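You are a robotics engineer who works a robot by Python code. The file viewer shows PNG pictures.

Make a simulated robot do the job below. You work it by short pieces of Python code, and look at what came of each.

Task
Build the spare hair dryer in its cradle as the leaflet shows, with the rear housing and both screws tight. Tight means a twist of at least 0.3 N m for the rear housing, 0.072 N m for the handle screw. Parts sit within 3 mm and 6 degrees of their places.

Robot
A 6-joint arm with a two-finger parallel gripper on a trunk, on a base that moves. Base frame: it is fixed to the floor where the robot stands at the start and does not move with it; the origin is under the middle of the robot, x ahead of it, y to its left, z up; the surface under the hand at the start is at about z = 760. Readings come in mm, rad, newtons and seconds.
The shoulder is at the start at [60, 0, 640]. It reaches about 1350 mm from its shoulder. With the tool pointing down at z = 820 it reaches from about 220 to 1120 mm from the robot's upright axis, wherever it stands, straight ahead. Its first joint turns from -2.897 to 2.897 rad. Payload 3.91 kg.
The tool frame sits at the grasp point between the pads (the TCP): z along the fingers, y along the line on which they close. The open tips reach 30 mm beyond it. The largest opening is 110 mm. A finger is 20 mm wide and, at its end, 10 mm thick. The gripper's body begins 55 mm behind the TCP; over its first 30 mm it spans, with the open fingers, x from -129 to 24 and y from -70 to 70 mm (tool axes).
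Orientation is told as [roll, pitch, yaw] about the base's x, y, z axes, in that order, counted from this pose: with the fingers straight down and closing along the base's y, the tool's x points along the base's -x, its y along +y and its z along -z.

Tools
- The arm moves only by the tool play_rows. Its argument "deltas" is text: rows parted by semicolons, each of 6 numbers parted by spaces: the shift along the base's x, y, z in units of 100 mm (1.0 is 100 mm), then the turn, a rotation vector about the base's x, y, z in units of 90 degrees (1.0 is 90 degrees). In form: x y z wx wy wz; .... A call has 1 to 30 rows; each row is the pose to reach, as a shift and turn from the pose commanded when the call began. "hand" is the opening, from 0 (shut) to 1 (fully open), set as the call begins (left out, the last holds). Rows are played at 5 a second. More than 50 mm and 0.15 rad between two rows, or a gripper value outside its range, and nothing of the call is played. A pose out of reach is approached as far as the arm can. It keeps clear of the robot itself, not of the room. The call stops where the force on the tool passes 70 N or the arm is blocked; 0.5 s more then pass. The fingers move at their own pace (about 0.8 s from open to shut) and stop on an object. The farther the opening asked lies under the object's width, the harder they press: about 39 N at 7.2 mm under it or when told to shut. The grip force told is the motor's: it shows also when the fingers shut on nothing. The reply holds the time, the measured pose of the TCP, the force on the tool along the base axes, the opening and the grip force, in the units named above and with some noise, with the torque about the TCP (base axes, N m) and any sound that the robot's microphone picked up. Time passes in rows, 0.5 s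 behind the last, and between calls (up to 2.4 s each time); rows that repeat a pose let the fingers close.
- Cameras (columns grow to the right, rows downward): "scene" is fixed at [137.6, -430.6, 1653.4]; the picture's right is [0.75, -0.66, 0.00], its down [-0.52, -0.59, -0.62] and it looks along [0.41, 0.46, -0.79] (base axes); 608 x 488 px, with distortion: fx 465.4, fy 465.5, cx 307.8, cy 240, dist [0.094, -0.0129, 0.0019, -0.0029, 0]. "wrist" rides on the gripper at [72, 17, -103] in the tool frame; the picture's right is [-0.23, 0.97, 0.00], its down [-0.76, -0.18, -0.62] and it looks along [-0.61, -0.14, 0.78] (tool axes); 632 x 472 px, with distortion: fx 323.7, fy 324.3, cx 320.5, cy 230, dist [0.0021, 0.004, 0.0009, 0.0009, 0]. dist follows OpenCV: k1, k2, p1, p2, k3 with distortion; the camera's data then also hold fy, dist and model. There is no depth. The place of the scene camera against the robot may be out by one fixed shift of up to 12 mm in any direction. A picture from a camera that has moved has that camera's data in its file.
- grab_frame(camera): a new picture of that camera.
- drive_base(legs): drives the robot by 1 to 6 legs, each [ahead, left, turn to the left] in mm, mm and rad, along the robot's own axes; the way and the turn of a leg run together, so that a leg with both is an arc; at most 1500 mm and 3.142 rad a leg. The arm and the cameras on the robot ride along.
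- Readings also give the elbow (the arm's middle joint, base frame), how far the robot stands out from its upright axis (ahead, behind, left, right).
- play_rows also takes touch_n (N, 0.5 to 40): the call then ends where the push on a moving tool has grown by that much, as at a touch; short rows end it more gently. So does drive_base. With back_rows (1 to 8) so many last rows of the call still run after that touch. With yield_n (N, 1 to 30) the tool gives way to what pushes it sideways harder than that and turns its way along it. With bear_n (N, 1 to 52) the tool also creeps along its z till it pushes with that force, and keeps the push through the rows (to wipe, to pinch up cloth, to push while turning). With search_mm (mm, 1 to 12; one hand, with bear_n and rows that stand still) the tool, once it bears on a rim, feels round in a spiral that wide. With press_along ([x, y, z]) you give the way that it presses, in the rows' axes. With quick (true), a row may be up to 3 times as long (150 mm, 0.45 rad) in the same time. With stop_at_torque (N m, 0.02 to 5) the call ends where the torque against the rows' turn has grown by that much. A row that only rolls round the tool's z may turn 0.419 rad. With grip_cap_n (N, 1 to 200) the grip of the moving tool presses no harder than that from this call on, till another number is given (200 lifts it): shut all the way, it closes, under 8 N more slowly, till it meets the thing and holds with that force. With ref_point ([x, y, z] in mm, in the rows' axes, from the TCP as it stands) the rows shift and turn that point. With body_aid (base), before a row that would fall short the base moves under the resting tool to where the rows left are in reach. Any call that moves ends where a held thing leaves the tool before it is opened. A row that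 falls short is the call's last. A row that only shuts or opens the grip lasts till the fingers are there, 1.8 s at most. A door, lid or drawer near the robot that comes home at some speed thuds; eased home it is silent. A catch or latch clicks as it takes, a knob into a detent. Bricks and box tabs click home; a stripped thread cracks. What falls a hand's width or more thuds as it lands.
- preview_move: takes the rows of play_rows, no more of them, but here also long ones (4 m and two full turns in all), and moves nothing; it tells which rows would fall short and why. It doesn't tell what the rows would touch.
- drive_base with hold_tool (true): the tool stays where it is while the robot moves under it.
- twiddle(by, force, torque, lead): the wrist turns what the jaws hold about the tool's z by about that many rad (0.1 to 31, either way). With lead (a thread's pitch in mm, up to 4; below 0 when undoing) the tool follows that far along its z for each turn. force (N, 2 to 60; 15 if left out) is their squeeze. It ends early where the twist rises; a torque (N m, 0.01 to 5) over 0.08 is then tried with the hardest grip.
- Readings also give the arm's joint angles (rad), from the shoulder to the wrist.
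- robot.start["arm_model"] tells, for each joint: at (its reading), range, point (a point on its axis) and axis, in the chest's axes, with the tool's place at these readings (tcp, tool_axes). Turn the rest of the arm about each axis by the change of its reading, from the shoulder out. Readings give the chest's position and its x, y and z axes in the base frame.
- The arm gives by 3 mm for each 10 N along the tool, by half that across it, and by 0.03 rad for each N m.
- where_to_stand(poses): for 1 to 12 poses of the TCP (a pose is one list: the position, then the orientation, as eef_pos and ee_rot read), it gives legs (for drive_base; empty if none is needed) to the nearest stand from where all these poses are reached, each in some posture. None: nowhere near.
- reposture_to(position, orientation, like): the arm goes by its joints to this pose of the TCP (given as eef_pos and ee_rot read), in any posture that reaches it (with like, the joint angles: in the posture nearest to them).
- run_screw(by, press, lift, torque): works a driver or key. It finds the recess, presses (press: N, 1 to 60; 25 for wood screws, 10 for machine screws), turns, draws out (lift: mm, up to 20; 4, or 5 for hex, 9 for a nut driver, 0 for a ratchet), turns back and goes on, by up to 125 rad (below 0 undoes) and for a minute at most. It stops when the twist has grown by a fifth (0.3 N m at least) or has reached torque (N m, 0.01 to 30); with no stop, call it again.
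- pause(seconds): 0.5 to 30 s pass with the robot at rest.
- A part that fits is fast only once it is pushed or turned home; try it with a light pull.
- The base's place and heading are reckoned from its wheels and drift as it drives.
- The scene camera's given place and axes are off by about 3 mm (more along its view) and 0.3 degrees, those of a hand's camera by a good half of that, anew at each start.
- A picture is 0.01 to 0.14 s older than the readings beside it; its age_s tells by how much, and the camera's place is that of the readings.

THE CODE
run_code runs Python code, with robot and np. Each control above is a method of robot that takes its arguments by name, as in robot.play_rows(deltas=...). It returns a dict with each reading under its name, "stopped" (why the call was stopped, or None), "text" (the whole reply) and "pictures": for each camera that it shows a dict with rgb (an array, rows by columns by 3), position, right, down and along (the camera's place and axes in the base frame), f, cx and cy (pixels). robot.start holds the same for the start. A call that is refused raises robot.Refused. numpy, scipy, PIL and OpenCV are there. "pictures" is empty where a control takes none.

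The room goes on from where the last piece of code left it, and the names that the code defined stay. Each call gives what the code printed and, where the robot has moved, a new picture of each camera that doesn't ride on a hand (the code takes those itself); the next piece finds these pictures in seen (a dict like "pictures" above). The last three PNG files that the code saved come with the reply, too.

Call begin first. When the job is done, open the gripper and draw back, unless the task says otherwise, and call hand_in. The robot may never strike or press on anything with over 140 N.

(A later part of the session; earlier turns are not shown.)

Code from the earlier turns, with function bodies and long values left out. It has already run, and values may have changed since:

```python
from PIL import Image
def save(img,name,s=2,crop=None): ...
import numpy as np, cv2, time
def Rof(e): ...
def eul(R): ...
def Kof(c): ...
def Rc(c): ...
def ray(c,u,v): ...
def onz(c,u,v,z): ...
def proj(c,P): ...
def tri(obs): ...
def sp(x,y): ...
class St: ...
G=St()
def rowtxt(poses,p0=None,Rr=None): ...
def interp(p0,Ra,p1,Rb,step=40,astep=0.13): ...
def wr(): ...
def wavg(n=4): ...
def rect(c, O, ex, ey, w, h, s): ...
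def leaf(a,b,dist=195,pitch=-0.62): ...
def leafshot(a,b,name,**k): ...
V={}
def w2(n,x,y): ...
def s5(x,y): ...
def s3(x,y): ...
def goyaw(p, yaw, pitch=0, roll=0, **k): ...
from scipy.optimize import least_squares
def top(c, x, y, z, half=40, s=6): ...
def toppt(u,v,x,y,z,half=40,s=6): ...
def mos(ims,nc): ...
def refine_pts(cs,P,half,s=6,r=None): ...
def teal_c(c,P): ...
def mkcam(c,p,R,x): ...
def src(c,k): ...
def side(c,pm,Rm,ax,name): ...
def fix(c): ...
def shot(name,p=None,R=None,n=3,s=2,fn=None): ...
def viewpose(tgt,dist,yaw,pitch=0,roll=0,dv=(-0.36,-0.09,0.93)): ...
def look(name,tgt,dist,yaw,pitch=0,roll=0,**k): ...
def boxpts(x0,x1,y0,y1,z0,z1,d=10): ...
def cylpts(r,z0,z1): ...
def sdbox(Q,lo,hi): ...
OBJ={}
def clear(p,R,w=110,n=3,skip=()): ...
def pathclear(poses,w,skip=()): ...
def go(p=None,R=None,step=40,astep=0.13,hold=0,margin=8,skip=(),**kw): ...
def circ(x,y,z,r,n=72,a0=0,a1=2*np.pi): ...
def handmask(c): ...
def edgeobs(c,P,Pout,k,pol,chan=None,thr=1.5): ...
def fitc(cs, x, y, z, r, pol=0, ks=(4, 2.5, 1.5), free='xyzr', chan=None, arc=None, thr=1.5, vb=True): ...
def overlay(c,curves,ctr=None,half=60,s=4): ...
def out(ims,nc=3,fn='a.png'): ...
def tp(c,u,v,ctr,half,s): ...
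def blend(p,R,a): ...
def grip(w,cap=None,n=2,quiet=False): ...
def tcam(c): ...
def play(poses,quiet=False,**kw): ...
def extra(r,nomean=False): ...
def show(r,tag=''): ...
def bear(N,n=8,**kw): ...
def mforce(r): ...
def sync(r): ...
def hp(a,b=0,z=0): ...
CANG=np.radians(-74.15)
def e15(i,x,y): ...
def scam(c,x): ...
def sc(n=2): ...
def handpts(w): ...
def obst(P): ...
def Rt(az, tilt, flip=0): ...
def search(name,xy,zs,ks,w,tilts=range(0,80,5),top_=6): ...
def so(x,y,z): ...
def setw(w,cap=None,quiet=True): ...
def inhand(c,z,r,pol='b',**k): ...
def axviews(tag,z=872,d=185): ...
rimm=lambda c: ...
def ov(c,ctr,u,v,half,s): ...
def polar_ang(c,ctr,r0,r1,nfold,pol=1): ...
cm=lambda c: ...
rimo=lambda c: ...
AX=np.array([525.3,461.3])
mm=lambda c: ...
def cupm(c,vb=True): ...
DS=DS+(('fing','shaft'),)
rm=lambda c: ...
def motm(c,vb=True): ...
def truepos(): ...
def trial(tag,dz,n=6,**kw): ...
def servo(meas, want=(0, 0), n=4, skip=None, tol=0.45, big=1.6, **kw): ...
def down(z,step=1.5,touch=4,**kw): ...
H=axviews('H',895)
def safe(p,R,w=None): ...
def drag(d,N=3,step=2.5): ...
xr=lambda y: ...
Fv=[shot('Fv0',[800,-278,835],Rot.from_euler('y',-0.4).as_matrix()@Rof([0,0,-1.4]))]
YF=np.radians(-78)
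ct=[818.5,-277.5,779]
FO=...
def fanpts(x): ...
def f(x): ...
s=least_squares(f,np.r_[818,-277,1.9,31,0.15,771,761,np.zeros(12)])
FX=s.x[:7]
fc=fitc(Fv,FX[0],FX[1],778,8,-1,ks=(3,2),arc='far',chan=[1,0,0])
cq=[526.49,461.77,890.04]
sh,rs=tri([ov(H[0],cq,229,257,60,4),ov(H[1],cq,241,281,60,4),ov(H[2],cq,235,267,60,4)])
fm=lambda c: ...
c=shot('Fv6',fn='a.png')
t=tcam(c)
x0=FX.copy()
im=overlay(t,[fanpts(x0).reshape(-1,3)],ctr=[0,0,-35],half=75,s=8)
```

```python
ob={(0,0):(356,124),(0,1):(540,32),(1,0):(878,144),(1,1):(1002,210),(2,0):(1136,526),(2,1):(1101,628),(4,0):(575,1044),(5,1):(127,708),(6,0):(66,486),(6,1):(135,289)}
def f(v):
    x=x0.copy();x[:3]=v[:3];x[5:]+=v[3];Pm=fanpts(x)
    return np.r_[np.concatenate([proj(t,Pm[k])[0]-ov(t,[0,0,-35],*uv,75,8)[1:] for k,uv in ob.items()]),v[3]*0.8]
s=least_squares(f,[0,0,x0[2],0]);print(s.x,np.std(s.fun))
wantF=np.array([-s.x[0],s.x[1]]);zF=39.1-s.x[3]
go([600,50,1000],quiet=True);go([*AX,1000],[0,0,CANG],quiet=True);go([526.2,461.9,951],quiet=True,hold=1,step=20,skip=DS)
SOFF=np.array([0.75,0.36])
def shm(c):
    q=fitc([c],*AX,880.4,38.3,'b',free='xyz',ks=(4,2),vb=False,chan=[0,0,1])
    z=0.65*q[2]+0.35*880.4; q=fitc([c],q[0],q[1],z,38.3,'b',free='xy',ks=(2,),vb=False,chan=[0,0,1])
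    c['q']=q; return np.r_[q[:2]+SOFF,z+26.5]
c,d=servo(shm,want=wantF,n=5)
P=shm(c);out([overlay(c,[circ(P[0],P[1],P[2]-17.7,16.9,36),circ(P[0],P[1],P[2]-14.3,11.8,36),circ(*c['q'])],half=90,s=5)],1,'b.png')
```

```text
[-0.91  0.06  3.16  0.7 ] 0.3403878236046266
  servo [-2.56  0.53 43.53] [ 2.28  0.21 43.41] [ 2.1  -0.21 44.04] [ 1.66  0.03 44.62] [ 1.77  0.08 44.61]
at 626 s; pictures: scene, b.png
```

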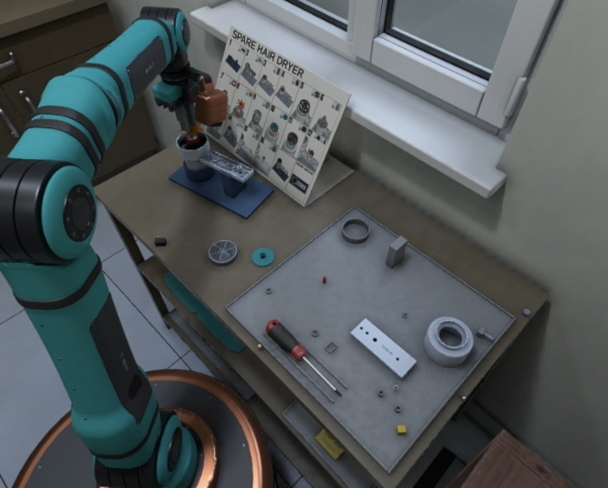

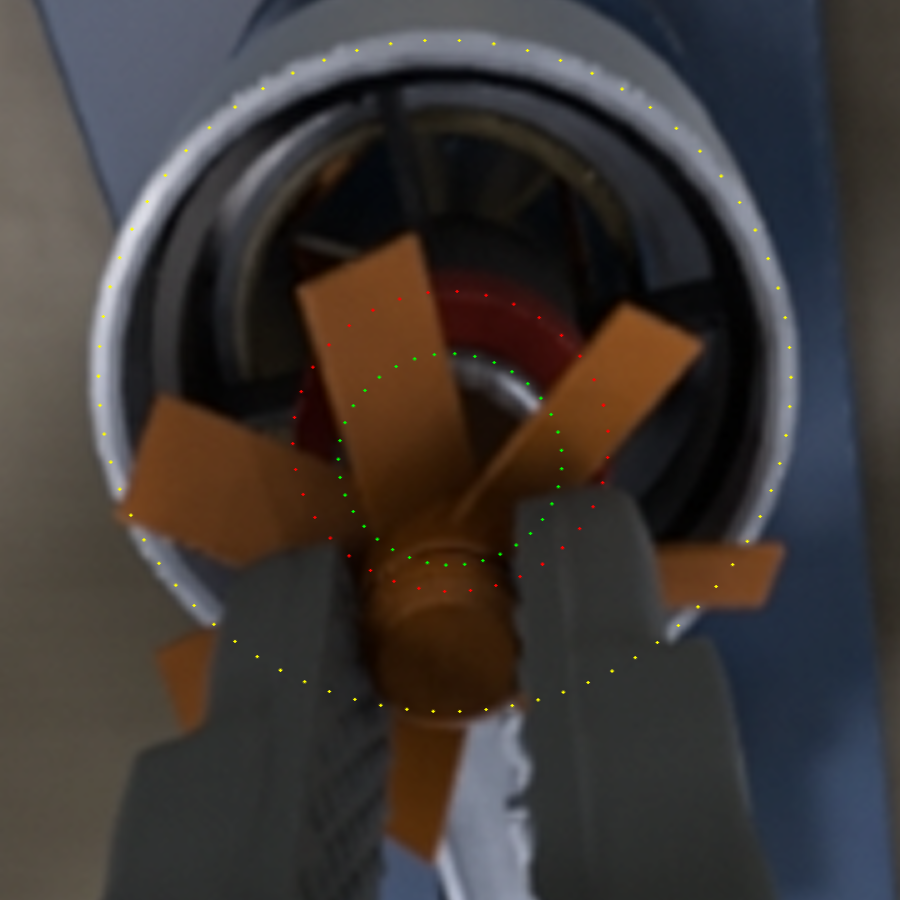

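```python
base=G.p+G.pend;G.pend=0;G.alpha=0
ims=[];SV=[]
for off in ([-14,-5,0],[-18,-7,-2],[-10,-5,-8]):
    c=shot('x',None) if go(base+G.R@np.array(off,float),quiet=True,hold=1,skip=DS) else None
    P=shm(c);SV.append((c,P));ims.append(overlay(c,[circ(*P,2,12),circ(P[0],P[1],P[2]-14.3,11.8,36),circ(P[0],P[1],P[2]-14.3,2,12)],ctr=P-[0,0,7],half=30,s=9))
out(ims,3)
```

```text
at 628 s; pictures: scene, a.png
```

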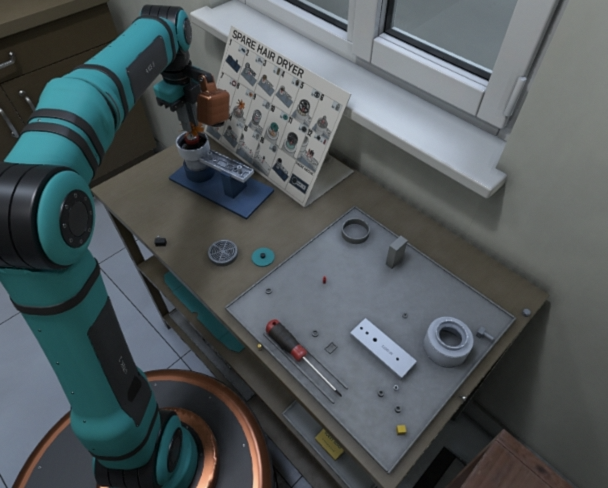

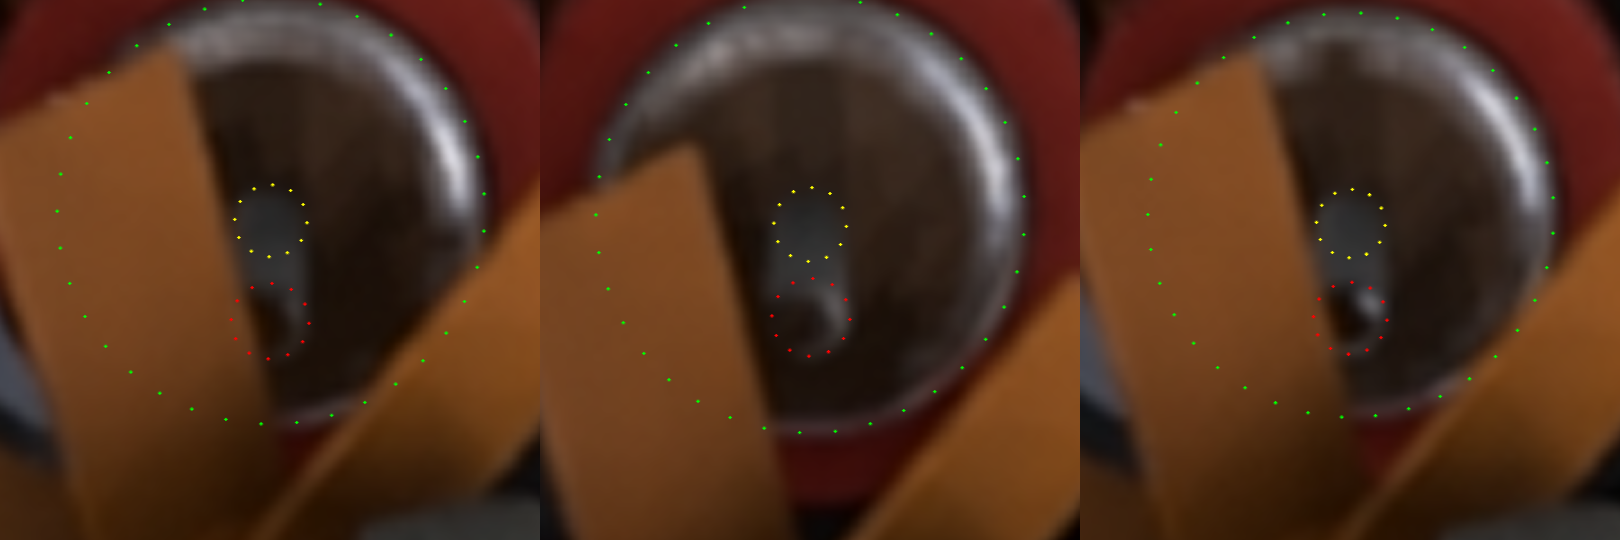

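```python
go(np.r_[base[:2],950],quiet=True,hold=1,skip=DS)
c,d=servo(shm,want=wantF,n=5)
r=down(928,step=1.0,touch=3)
c=shot('Fs');P=shm(c);print(c['P'],c['R'].T@(P-c['P']))
out([overlay(c,[circ(*c['q'])],half=90,s=5)],1,'b.png')
```

```text
servo [ 1.68 -0.61 43.01] [-0.07  0.37 43.93] [ 1.18  0.29 43.13] [ 0.9   0.01 43.51] [ 0.85  0.   43.5 ]
 t633 p [526.0, 458.9, 945.9] e [-0.005, -0.003, -1.298] F [-0.6, -0.4, -0.2] T [-0.01, 0.01, 0.0] w 14.7 gf 19.8 | stopped in row 9: TOUCH
[526.4  459.53 946.14] [ 1.61  0.8  38.98]
at 633 s; pictures: scene, b.png
```

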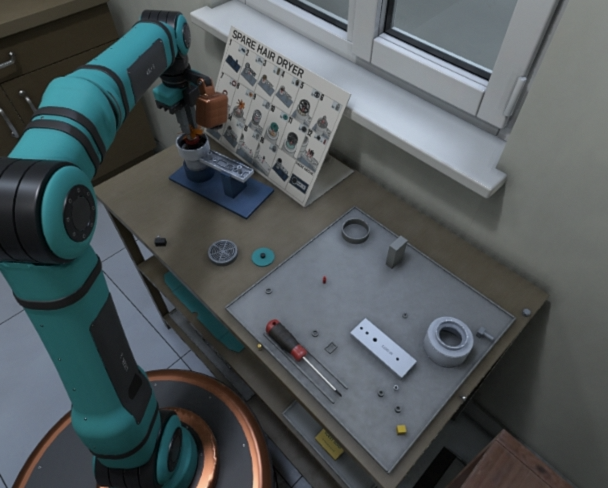

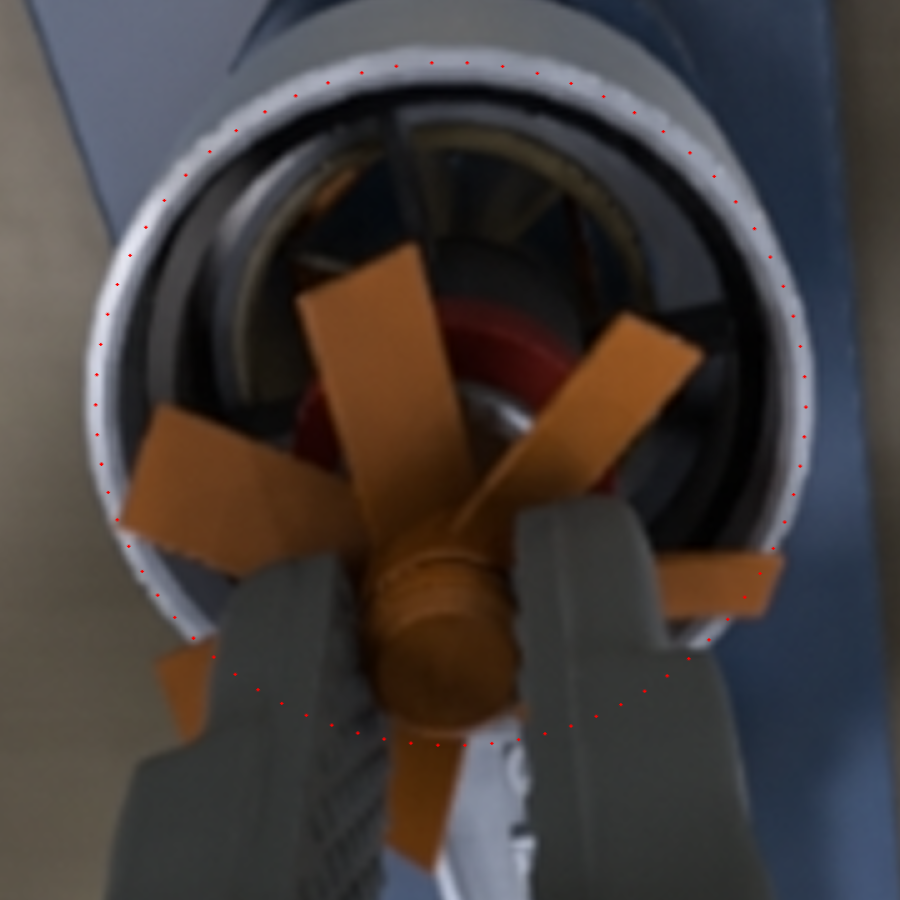

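```python
go(G.p+G.R@np.array([0.45,0.5,-0.5]),quiet=True,hold=1,skip=DS)
c=shot('Fs');print(c['R'].T@(shm(c)-c['P']))
r=bear(12,5,search_mm=2.5)
c=shot('Fs');P=shm(c);print(c['P'],c['R'].T@(P-c['P']))
out([overlay(c,[circ(*c['q'])],half=90,s=5)],1,'b.png')
```

```text
[ 0.24  0.22 38.31]
 t636 p [526.8, 460.2, 934.7] e [-0.007, -0.001, -1.298] F [-0.7, -1.5, 3.7] T [0.0, 0.05, -0.03] w 14.7 gf 19.1 | mean force: [-0.36, -0.13, 4.78] | the tool went since the first touch: [0.2, 0.3, 0.4] | heard: snap | stopped in row 5: it sank and bears again, or is held from two sides; the commanded pose is now the measured one
[526.25 460.42 934.44] [ 0.46 -0.67 27.29]
at 636 s; pictures: scene, b.png
```

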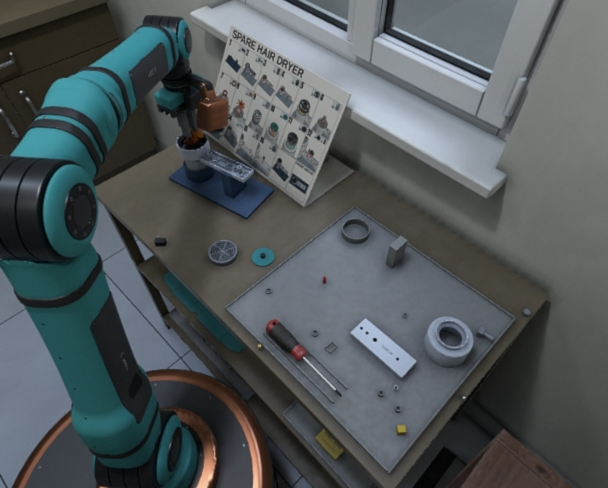

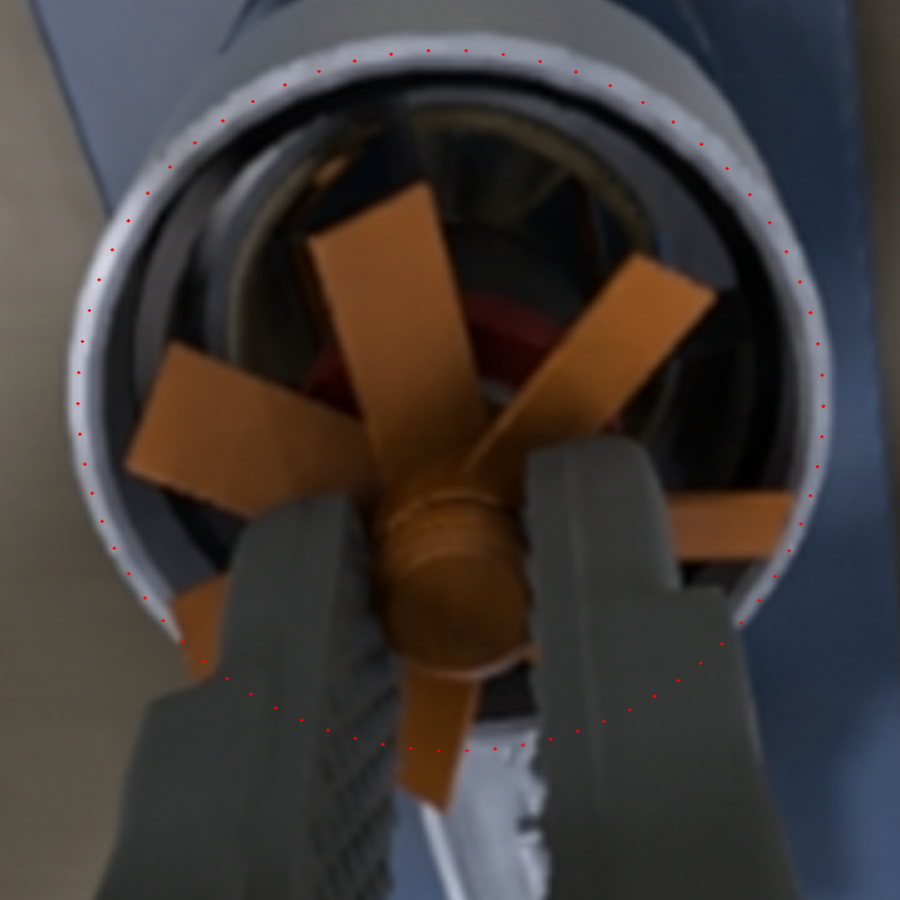

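```python
G.p=np.array(G.last['eef_pos']);G.R=Rof(G.last['ee_rot'])
r=bear(15,8)
zb=G.p[2]+0.3*r['wrist_force'][2]
go([G.p[0],G.p[1],zb],skip=DS,hold=2)
for i in range(3):
    r=go(G.p+[0,0,1.2],skip=DS,hold=3)
    c=shot('Fs');print(c['R'].T@(shm(c)-c['P']))
    if mforce(r)[2]<-4: break
out([overlay(c,[circ(*c['q'])],half=90,s=5)],1,'b.png')
```

```text
t638 p [526.6, 460.1, 934.9] e [-0.005, -0.001, -1.298] F [-0.5, 0.3, 15.4] T [0.01, 0.05, 0.02] w 14.7 gf 19.6 | mean force: [-1.14, -0.44, 12.94]
 t639 p [526.5, 460.0, 935.0] e [-0.003, 0.001, -1.298] F [1.1, 1.0, 4.4] T [0.07, -0.04, 0.03] w 14.7 gf 19.1 | mean force: [0.02, 0.76, 4.91]
 t640 p [526.6, 460.0, 935.1] e [-0.007, -0.003, -1.298] F [0.0, 0.1, 2.5] T [-0.04, 0.02, -0.01] w 14.7 gf 19.8 | mean force: [-0.76, -0.25, 1.71]
[ 0.53 -0.51 28.05]
 t641 p [527.1, 460.7, 935.4] e [-0.005, -0.001, -1.298] F [-0.4, 0.2, -0.5] T [0.02, 0.02, -0.01] w 14.7 gf 19.5 | mean force: [-0.63, 0.0, -0.43]
[ 0.4  -0.79 28.25]
 t642 p [527.9, 460.7, 936.7] e [-0.005, -0.001, -1.298] F [0.4, -0.1, -0.9] T [0.02, 0.01, -0.01] w 14.7 gf 19.2 | mean force: [-0.28, 0.06, -0.66]
[ 0.92 -0.15 29.61]
at 642 s; pictures: scene, b.png
```

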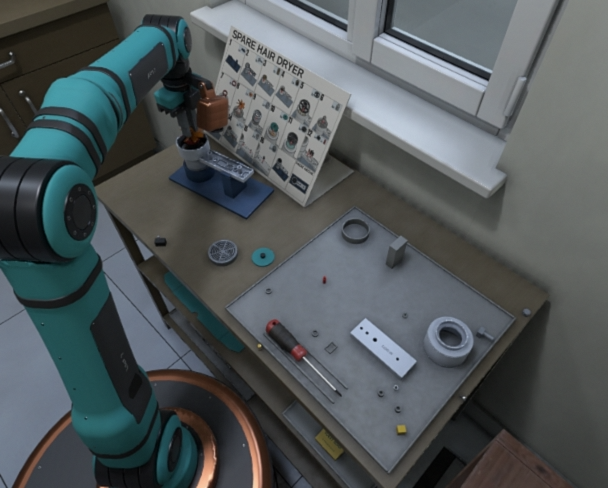

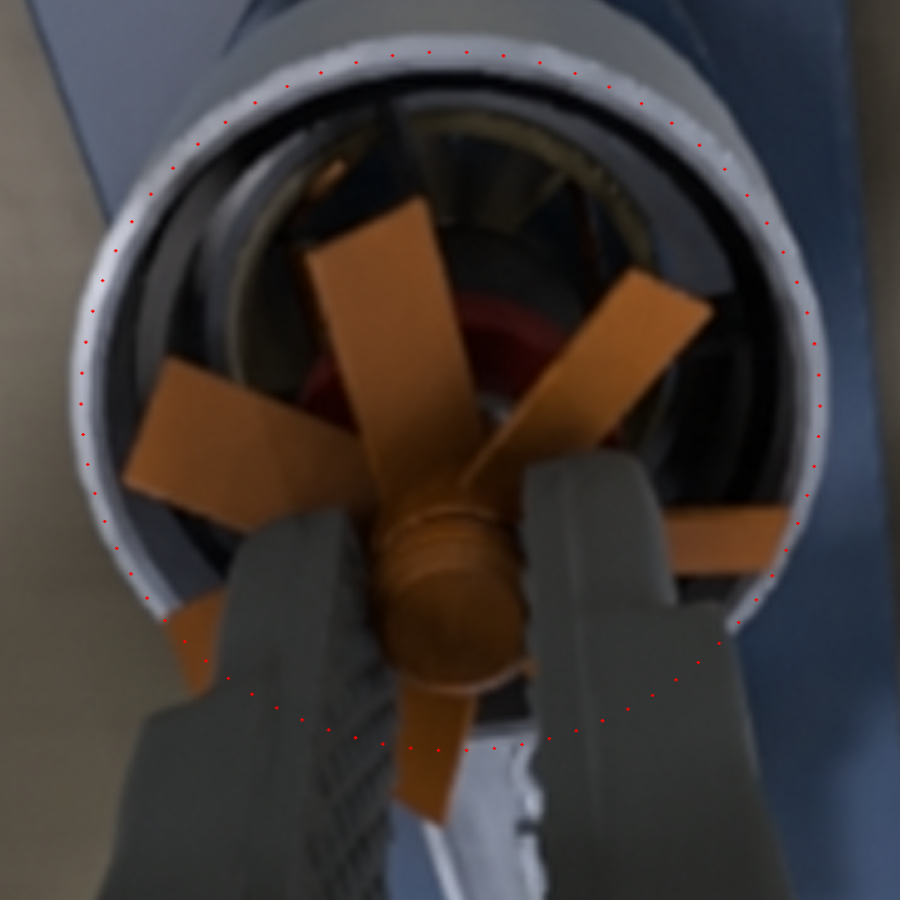

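```python
r=bear(8,6)
go(G.p+[0,0,2.5],skip=DS,quiet=True)
setw(24,quiet=False)
r=go(G.p+[0,0,18],step=6,skip=DS,touch_n=5,quiet=True)
setw(0,10)
OBJ['shaft']=(*AX,31,915)
r=go([G.p[0],G.p[1],940],step=1.5,skip=DS,touch_n=4)
r=bear(28,12)
go(G.p+[0,0,35],skip=DS,quiet=True,step=10);setw(100,200)
H=axviews('H',905)
q=fitc(H,*AX,913,7.9,-1,ks=(4,2),chan=[1,0,0],arc='far');q3=fitc(H,*AX,880.4,38.25,'b',chan=[0,0,1])
out([overlay(c,[circ(*q,24),circ(*q3)],half=80,s=3.3) for c in H],3)
go(G.p+[0,0,20],quiet=True);go([600,50,1000],[0,0,0],quiet=True);go([620,-290,950],[0,0,-0.3],quiet=True);setw(110)
tg=[625,-288,815]
Re=[look('Re0',tg,200,0,-0.3),look('Re1',tg,185,-1.3,0.0),look('Re2',tg,185,-2.2,0.15),look('Re3',tg,190,1.0,0.0)]
out([overlay(c,[np.array([tg])],half=120,s=3) for c in Re],2,'b.png')
```

```text
t643 p [527.2, 461.4, 936.4] e [-0.005, -0.001, -1.298] F [-0.8, -0.3, 8.6] T [-0.08, 0.03, -0.03] w 14.7 gf 19.7 | mean force: [-0.69, 0.06, 6.36]
 t645 p [527.1, 460.9, 936.5] e [-0.003, 0.001, -1.298] F [0.0, -0.7, 1.2] T [-0.01, 0.01, 0.01] w 23.9 gf 0.2 | mean force: [-0.25, 0.05, 0.39]
 t650 p [527.3, 460.8, 946.3] e [-0.007, -0.001, -1.298] F [0.3, -0.2, 2.5] T [-0.02, -0.02, -0.02] w 0.0 gf 0.5 | stopped in row 8: TOUCH
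 t652 p [527.3, 460.5, 945.9] e [-0.002, 0.003, -1.297] F [-0.6, -0.1, 27.0] T [0.02, 0.02, 0.01] w 0.0 gf 0.1 | mean force: [-0.46, -0.57, 24.19]
circle [527.01 461.91 913.62   7.82] n 112 mad 0.33
circle [525.83 461.87 880.26  38.37] n 206 mad 0.37
!! off by [-3.1 -3.5 -4.7] 0.0022360679029641466
 t664 p [596.9, 46.5, 995.3] e [-0.001, 0.0, 0.002] F [-0.5, 0.0, -0.9] T [-0.01, 0.01, -0.04] w 100.0 gf 0.1 | 
!! off by [5.07 2.25 0.63] 0.0076762562761243
 t681 p [632.0, -282.6, 889.1] e [0.005, -0.003, 0.995] F [-0.9, -0.6, -0.7] T [0.02, 0.02, 0.01] w 110.0 gf 0.0 | mean force: [-0.09, -0.05, -0.02]
at 681 s; pictures: scene, a.png, b.png
```

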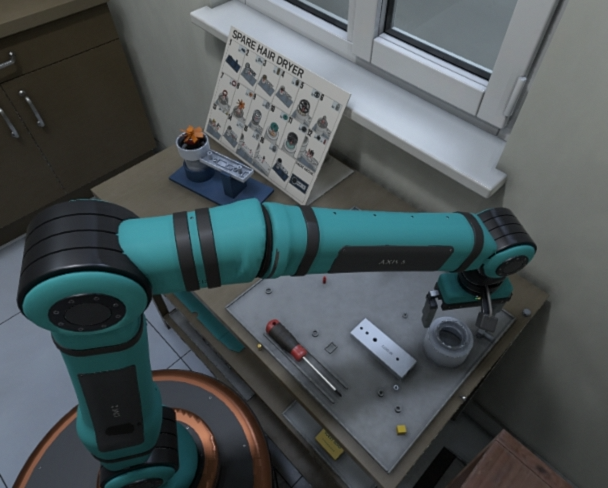

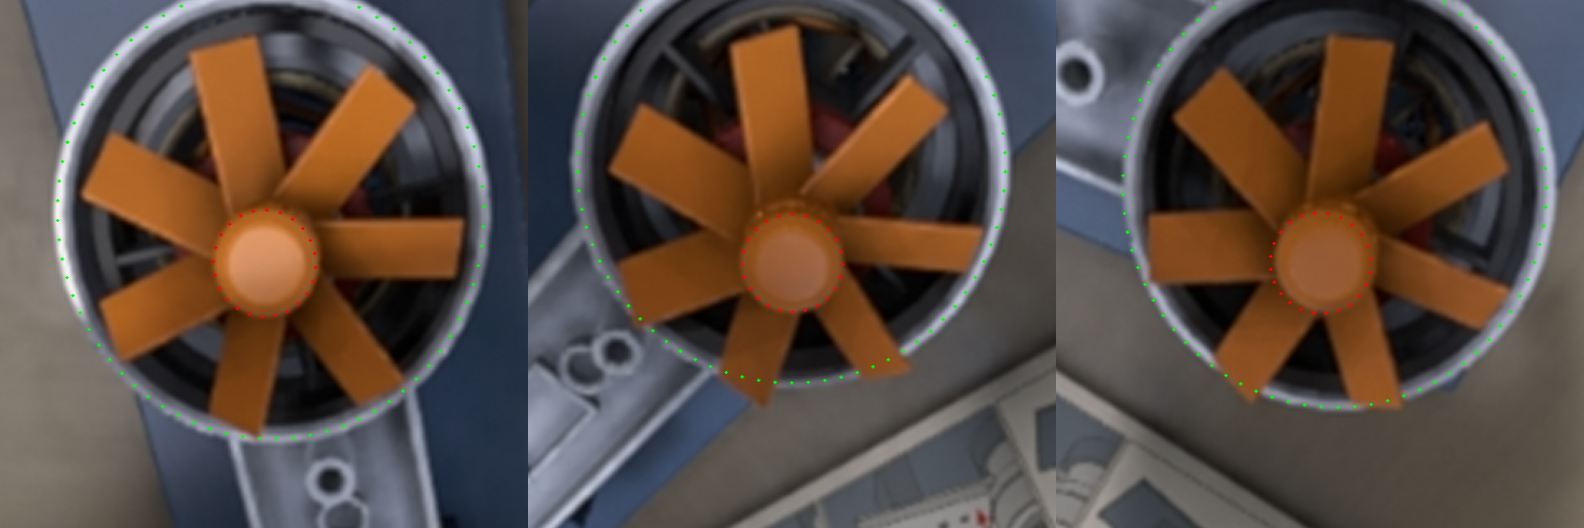

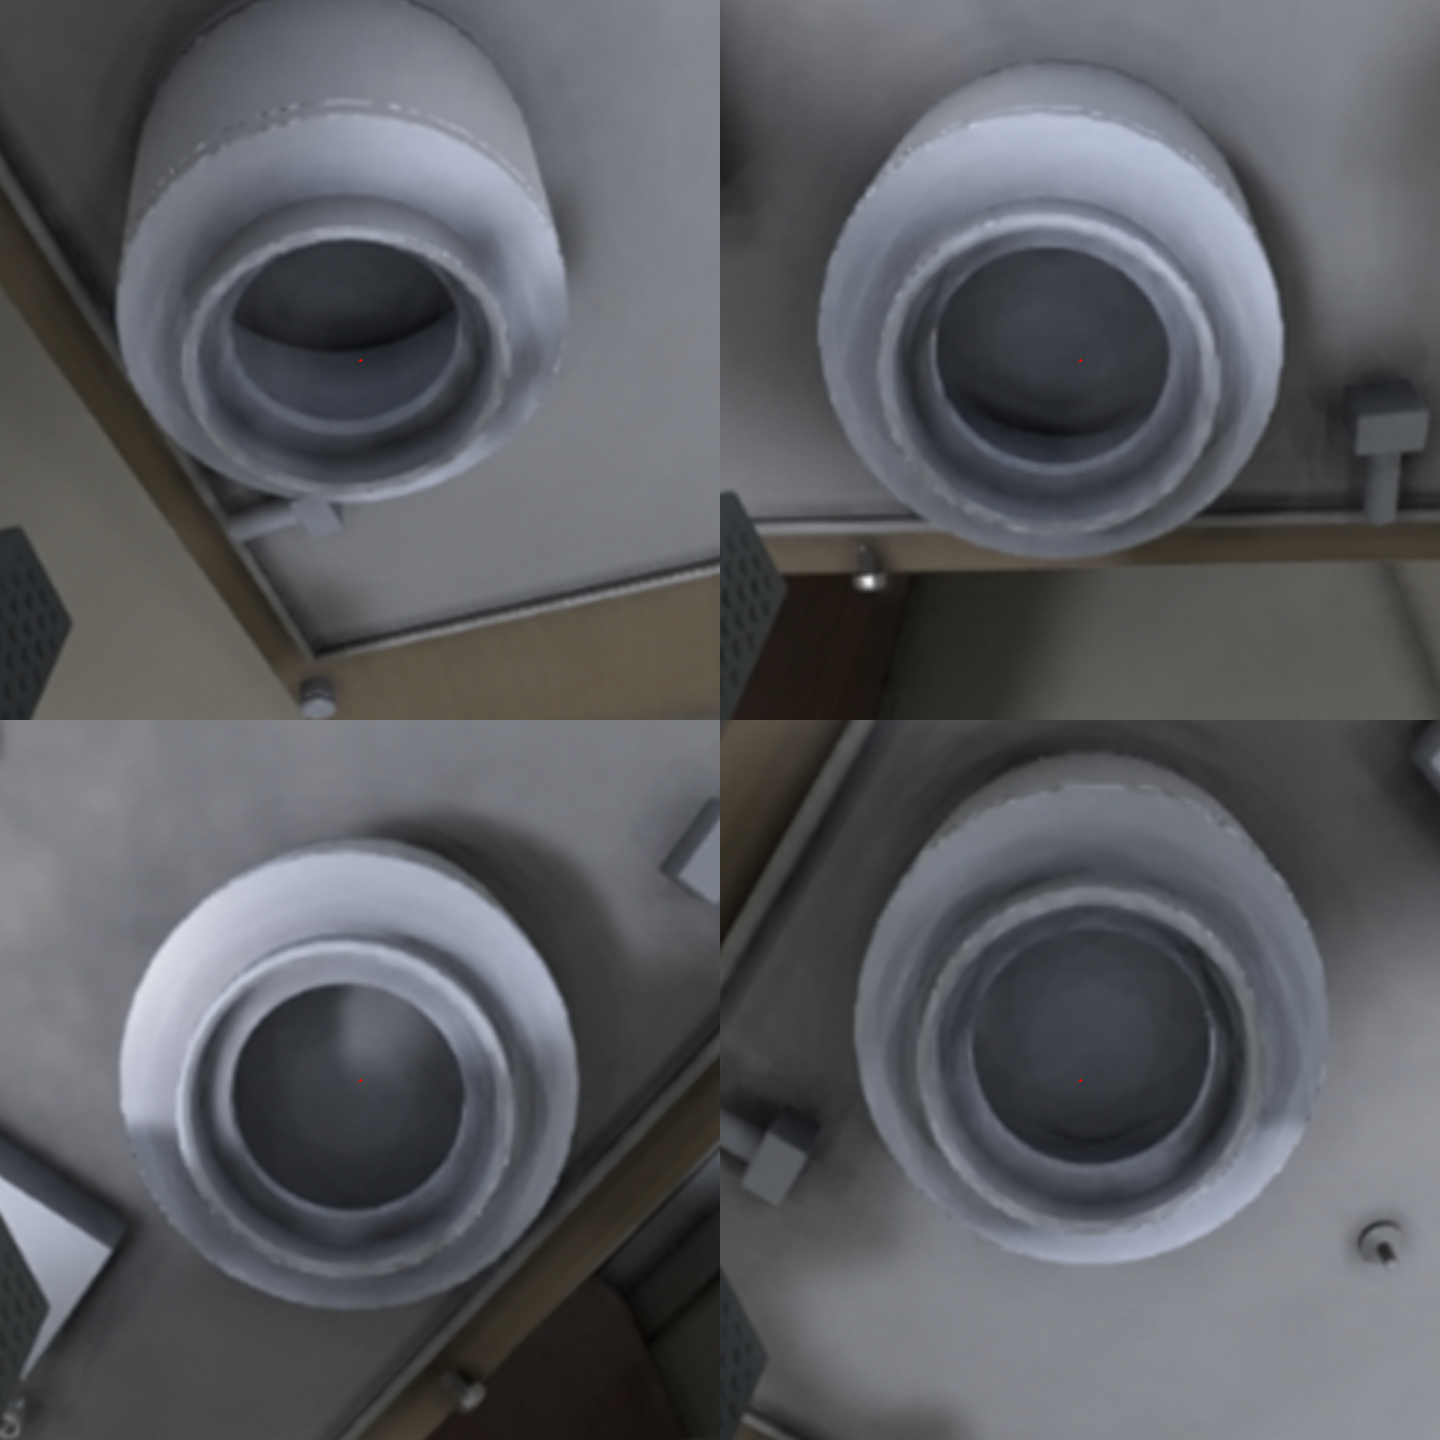

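```python
P,rs=tri([ov(Re[0],tg,347,362,120,3),ov(Re[1],tg,330,371,120,3),ov(Re[2],tg,346,386,120,3),ov(Re[3],tg,372,338,120,3)]);print(P,rs)
nk=fitc(Re,*P,29,'b',ks=(4,2))
bo=fitc(Re,nk[0],nk[1],nk[2]-10,21.5,1,ks=(5,2),arc='near')
sh_=fitc(Re,nk[0],nk[1],nk[2]-10,42.5,-1,ks=(6,3,2),arc='far')
bt=fitc(Re,nk[0],nk[1],765.3,42.5,0,ks=(4,2),arc='near',free='r')
out([overlay(c,[circ(*nk),circ(*bo),circ(*sh_),circ(*bt)],ctr=tg,half=120,s=3) for c in Re],2,'b.png')
```

```text
[ 620.27 -289.32  818.95] [array([ 0.4, -2.3]), array([1.1, 1.3]), array([0.6, 1.3]), array([0.3, 2. ])]
circle [ 620.32 -289.5   824.27   28.83] n 250 mad 0.43
circle [ 620.09 -289.32  815.43   21.51] n 152 mad 0.40
circle [ 620.   -289.38  816.06   42.37] n 146 mad 0.24
circle [ 620.32 -289.5   765.3    41.67] n 108 mad 0.54
at 681 s; pictures: b.png
```

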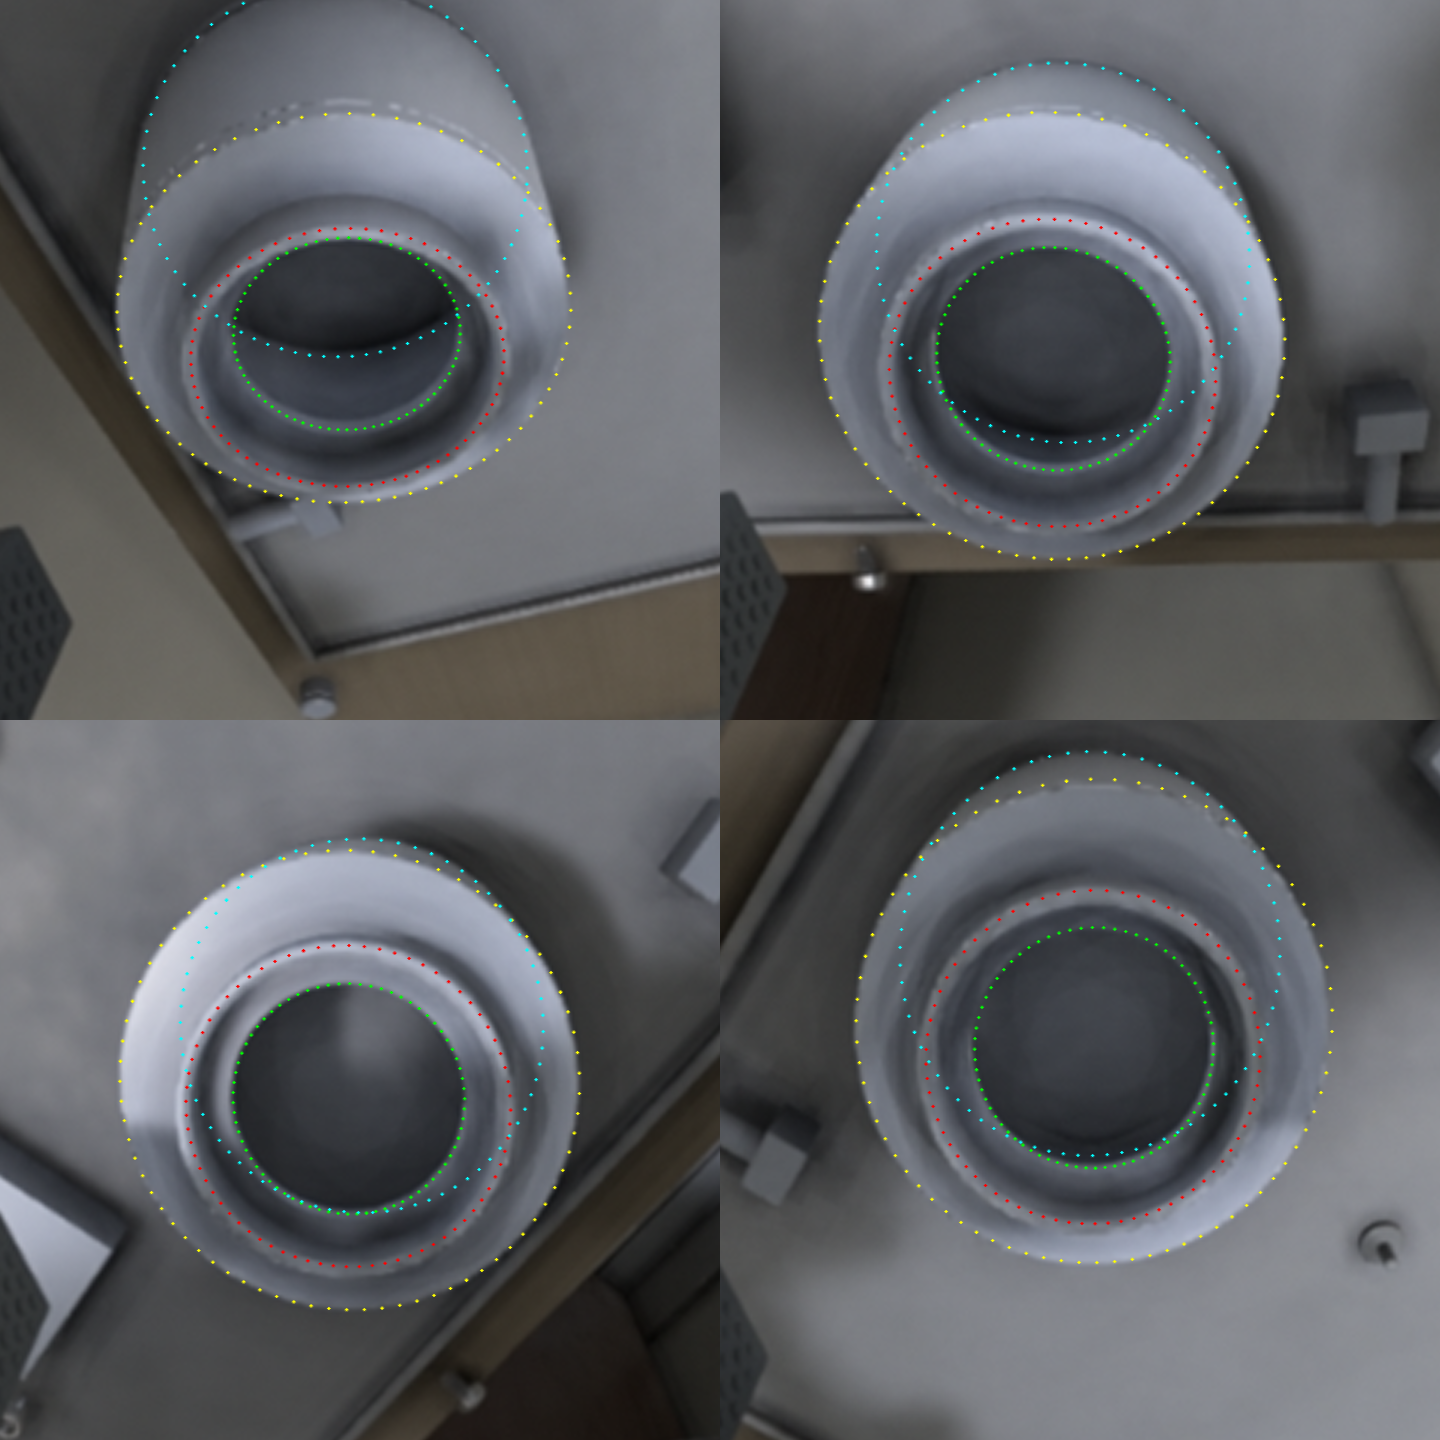

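```python
del OBJ['rear'];G.alpha=0.25
go([620.2,-289.4,900],[0,0,0],quiet=True);go([620.2,-289.4,865],[0,0,CANG],quiet=True,hold=1);setw(98)
bm=lambda c:fitc([c],*bo,1,free='xy',ks=(4,2),arc='near',vb=False)[:3]
sm=lambda c:fitc([c],*sh_,-1,free='xy',ks=(4,2),arc='near',vb=False)[:3]
c,d=servo(sm,n=2)
r=down(825,step=4,touch=4)
c,d=servo(sm,n=3)
grip(0,35,n=7);zg=0.5*(G.last['eef_pos'][2]+816.06+d[2])
c=shot('Re5');inhand(c,816.06-zg,42.37,-1,free='xy',ks=(3,2),arc='near')
r=go(G.p+[0,0,12],step=4,touch_n=10)
r=go(G.p+[0,0,130],hold=1)
c=shot('Re6',fn='a.png');t=tcam(c)
q=inhand(c,816.06-zg,42.37,-1,free='xy',ks=(3,2),arc='near');q2=inhand(c,765.3-zg,41.67,0,free='xy',ks=(3,2),arc='near');q3=inhand(c,824.27-zg,28.83,'b',free='xyz',ks=(3,2))
out([overlay(t,[circ(*q),circ(*q2),circ(*q3)],ctr=[0,0,-15],half=125,s=3.5)],1,'b.png')
```

```text
servo [-1.81  2.73 48.64] [ 0.57 -1.45 49.61] [ 0.09 -0.9  48.67] [-0.37 -0.5  48.87]
 t691 p [622.1, -289.1, 824.7] e [-0.003, -0.001, -1.292] F [0.5, 0.4, -0.5] T [0.01, -0.03, 0.02] w 97.8 gf 0.0 | 
  servo [-0.04 -1.47  8.61] [0.17 0.73 9.02] [-0.77  0.18  8.63]
 t694 p [620.1, -290.1, 825.5] e [-0.003, -0.001, -1.292] F [0.9, -0.1, 1.8] T [-0.06, -0.03, -0.01] w 83.4 gf 33.2 | mean force: [-0.25, 0.21, 0.74]
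circle [ 0.63 -0.19 -9.03 42.37] n 23 mad 0.18
 t695 p [619.9, -289.3, 837.3] e [-0.005, 0.0, -1.294] F [1.1, -0.1, -0.5] T [-0.02, -0.01, 0.0] w 83.4 gf 32.4 | 
 t697 p [621.2, -290.2, 967.1] e [-0.005, 0.0, -1.294] F [0.4, -0.5, -0.2] T [-0.02, -0.01, -0.01] w 83.4 gf 33.0 | 
circle [ 0.62 -0.23 -9.03 42.37] n 24 mad 0.19
circle [  0.2   -0.92 -59.79  41.67] n 28 mad 0.96
circle [ 0.45  0.03 -0.65 28.83] n 57 mad 0.28
at 697 s; pictures: scene, a.png, b.png
```

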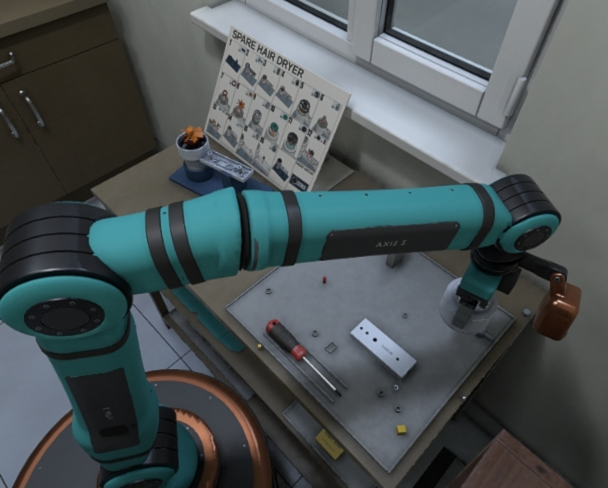

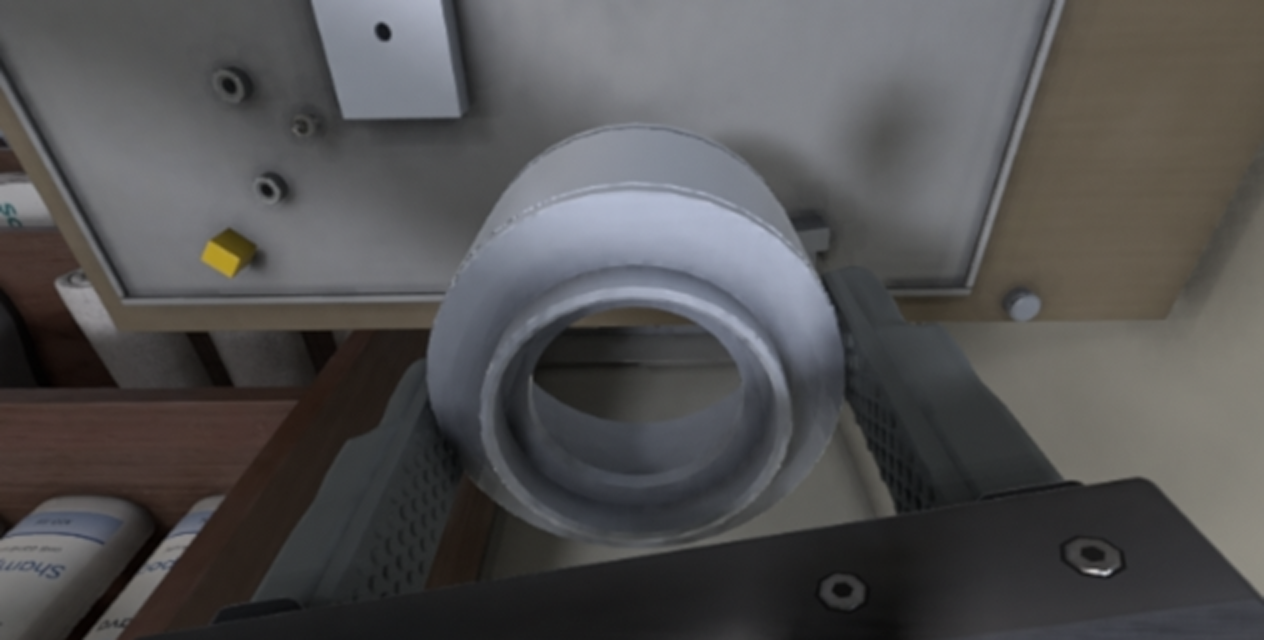

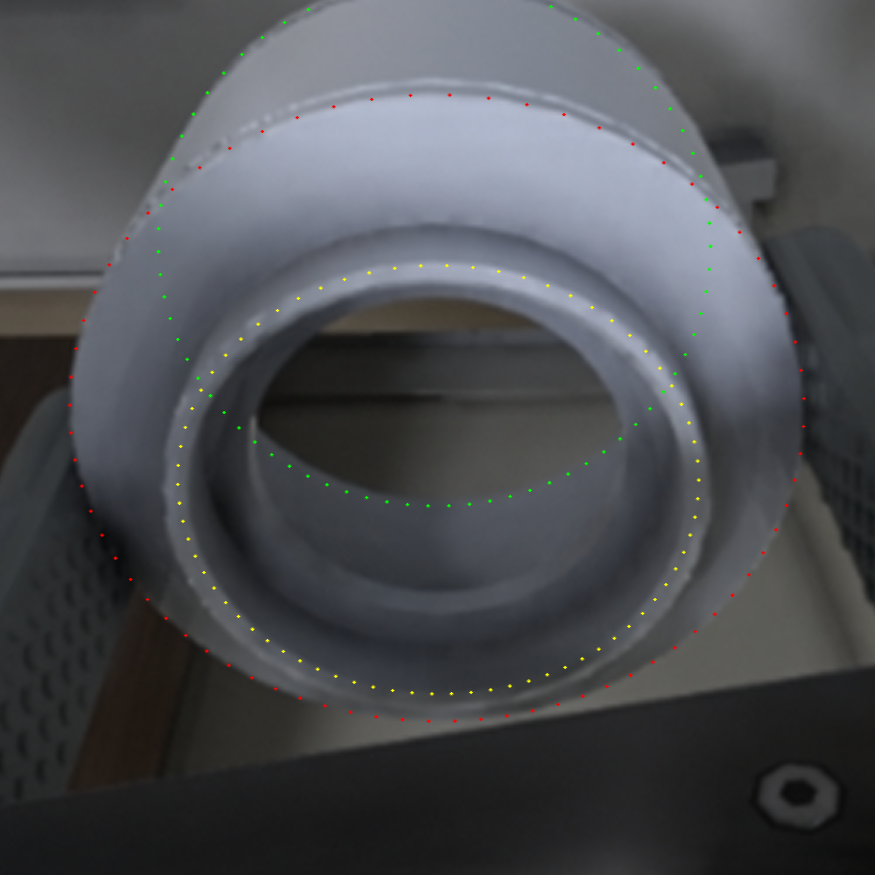

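```python
AX=np.array([525.6,461.7])
go([580,50,1030],[0,0,0],quiet=True);go([*AX,1030],[0,0,1.5],quiet=True);r=go([*AX,1005],[0,0,3.0],hold=1);print(r['text'].split('\n')[-6:])
wantR=(-0.5,-0.1)
def rimn(c):
    q=fitc([c],*AX,880.3,39.0,-1,free='xy',ks=(4,2),arc='near',vb=False,chan=[0,0,1]);c['q']=q;return q[:3]
c=shot('x');P=rimn(c);print(P,c['R'].T@(P-c['P']))
out([overlay(c,[circ(*c['q'])],half=110,s=4)],1,'b.png')
```

```text
t706 p [525.4, 461.8, 1003.7] e [0.004, -0.001, 2.998] F [-0.2, -0.3, -0.1] T [0.0, -0.03, -0.01] w 83.4 gf 32.8 | 
['elbow: [132.5, 70.0, 1226.9]', "joints allow a turn about the tool's z of: [5.236, -0.698]", 'robot x, y, heading: [0.5, -1.8, -0.001]', 'stands out: [622.0, 305.0, 541.0, 305.0]', 'chest position: [63.0, 1.0, 640.1]', 'chest axes: [[1.0, 0.0, -0.0028], [0.0, 1.0, -0.0018], [0.0028, 0.0018, 1.0]]']
[526.08 461.12 880.3 ] [  0.99  -0.68 123.83]
at 706 s; pictures: scene, b.png
```

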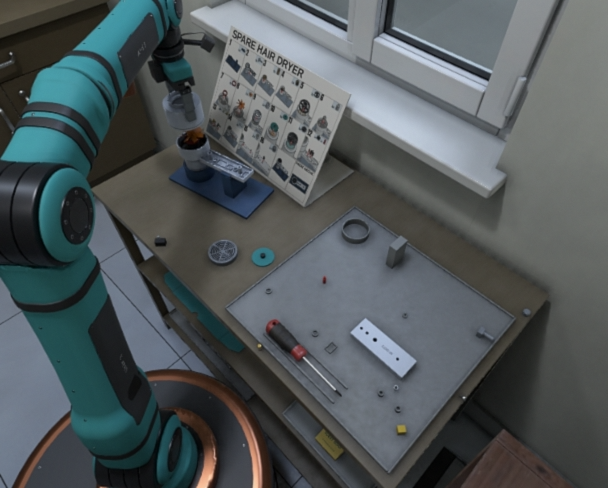

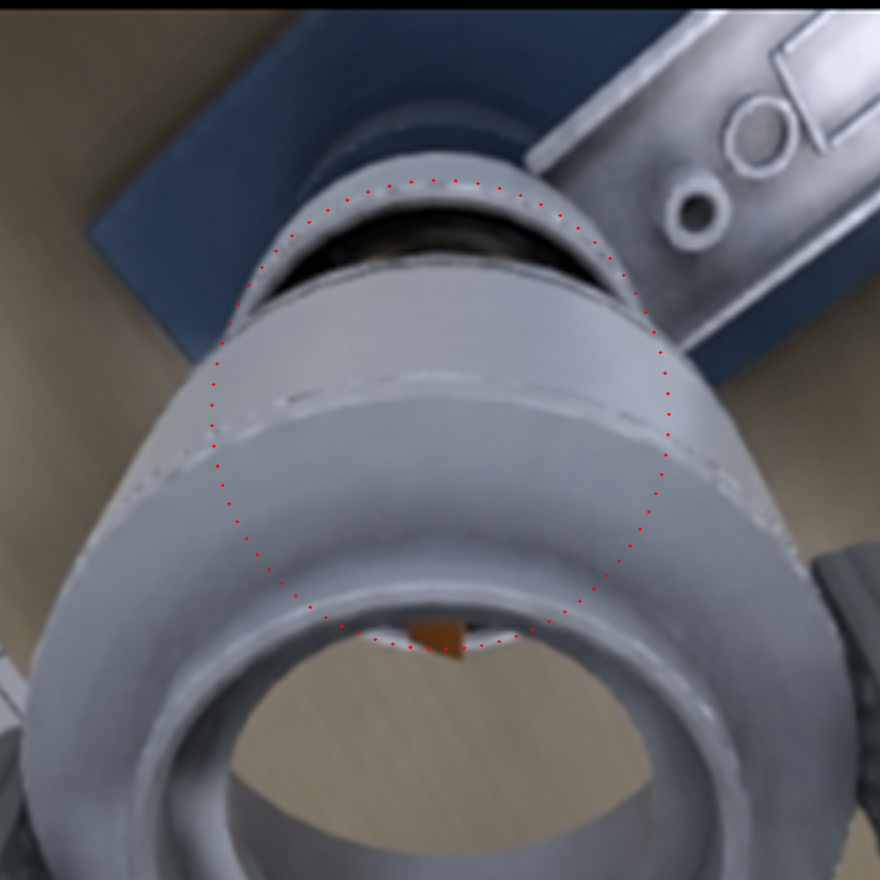

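```python
B1OFF=np.array([14.48,-51.19])
def bossm(c):
    q=fitc([c],*(AX+B1OFF),867.1,4.13,'b',free='xy',ks=(4,2,1.5),vb=False);c['q']=q;return np.r_[q[:2]-B1OFF,880.3]
print(bossm(c))
go([*AX,965],quiet=True,step=10,skip=DS,touch_n=4)
go([*AX,946],quiet=True,step=4,skip=DS,touch_n=4)
c,d=servo(bossm,want=wantR,n=4);print(bossm(c),c['P'],G.p)
out([overlay(c,[circ(*c['q'],16),circ(*bossm(c),39)],half=130,s=3.5)],1,'b.png')
```

```text
[525.75 461.36 880.3 ]
  servo [-1.18 -0.46 67.14] [-1.17 -0.46 67.19] [ 0.24 -1.   65.43] [ 0.23 -0.94 65.44] [-0.36  1.19 65.59] [-0.55  1.43 66.79] [-0.06  0.3  66.89]
[525.42 461.26 880.3 ] [525.7  461.79 947.19] [525.54 462.21 946.45]
at 713 s; pictures: scene, b.png
```

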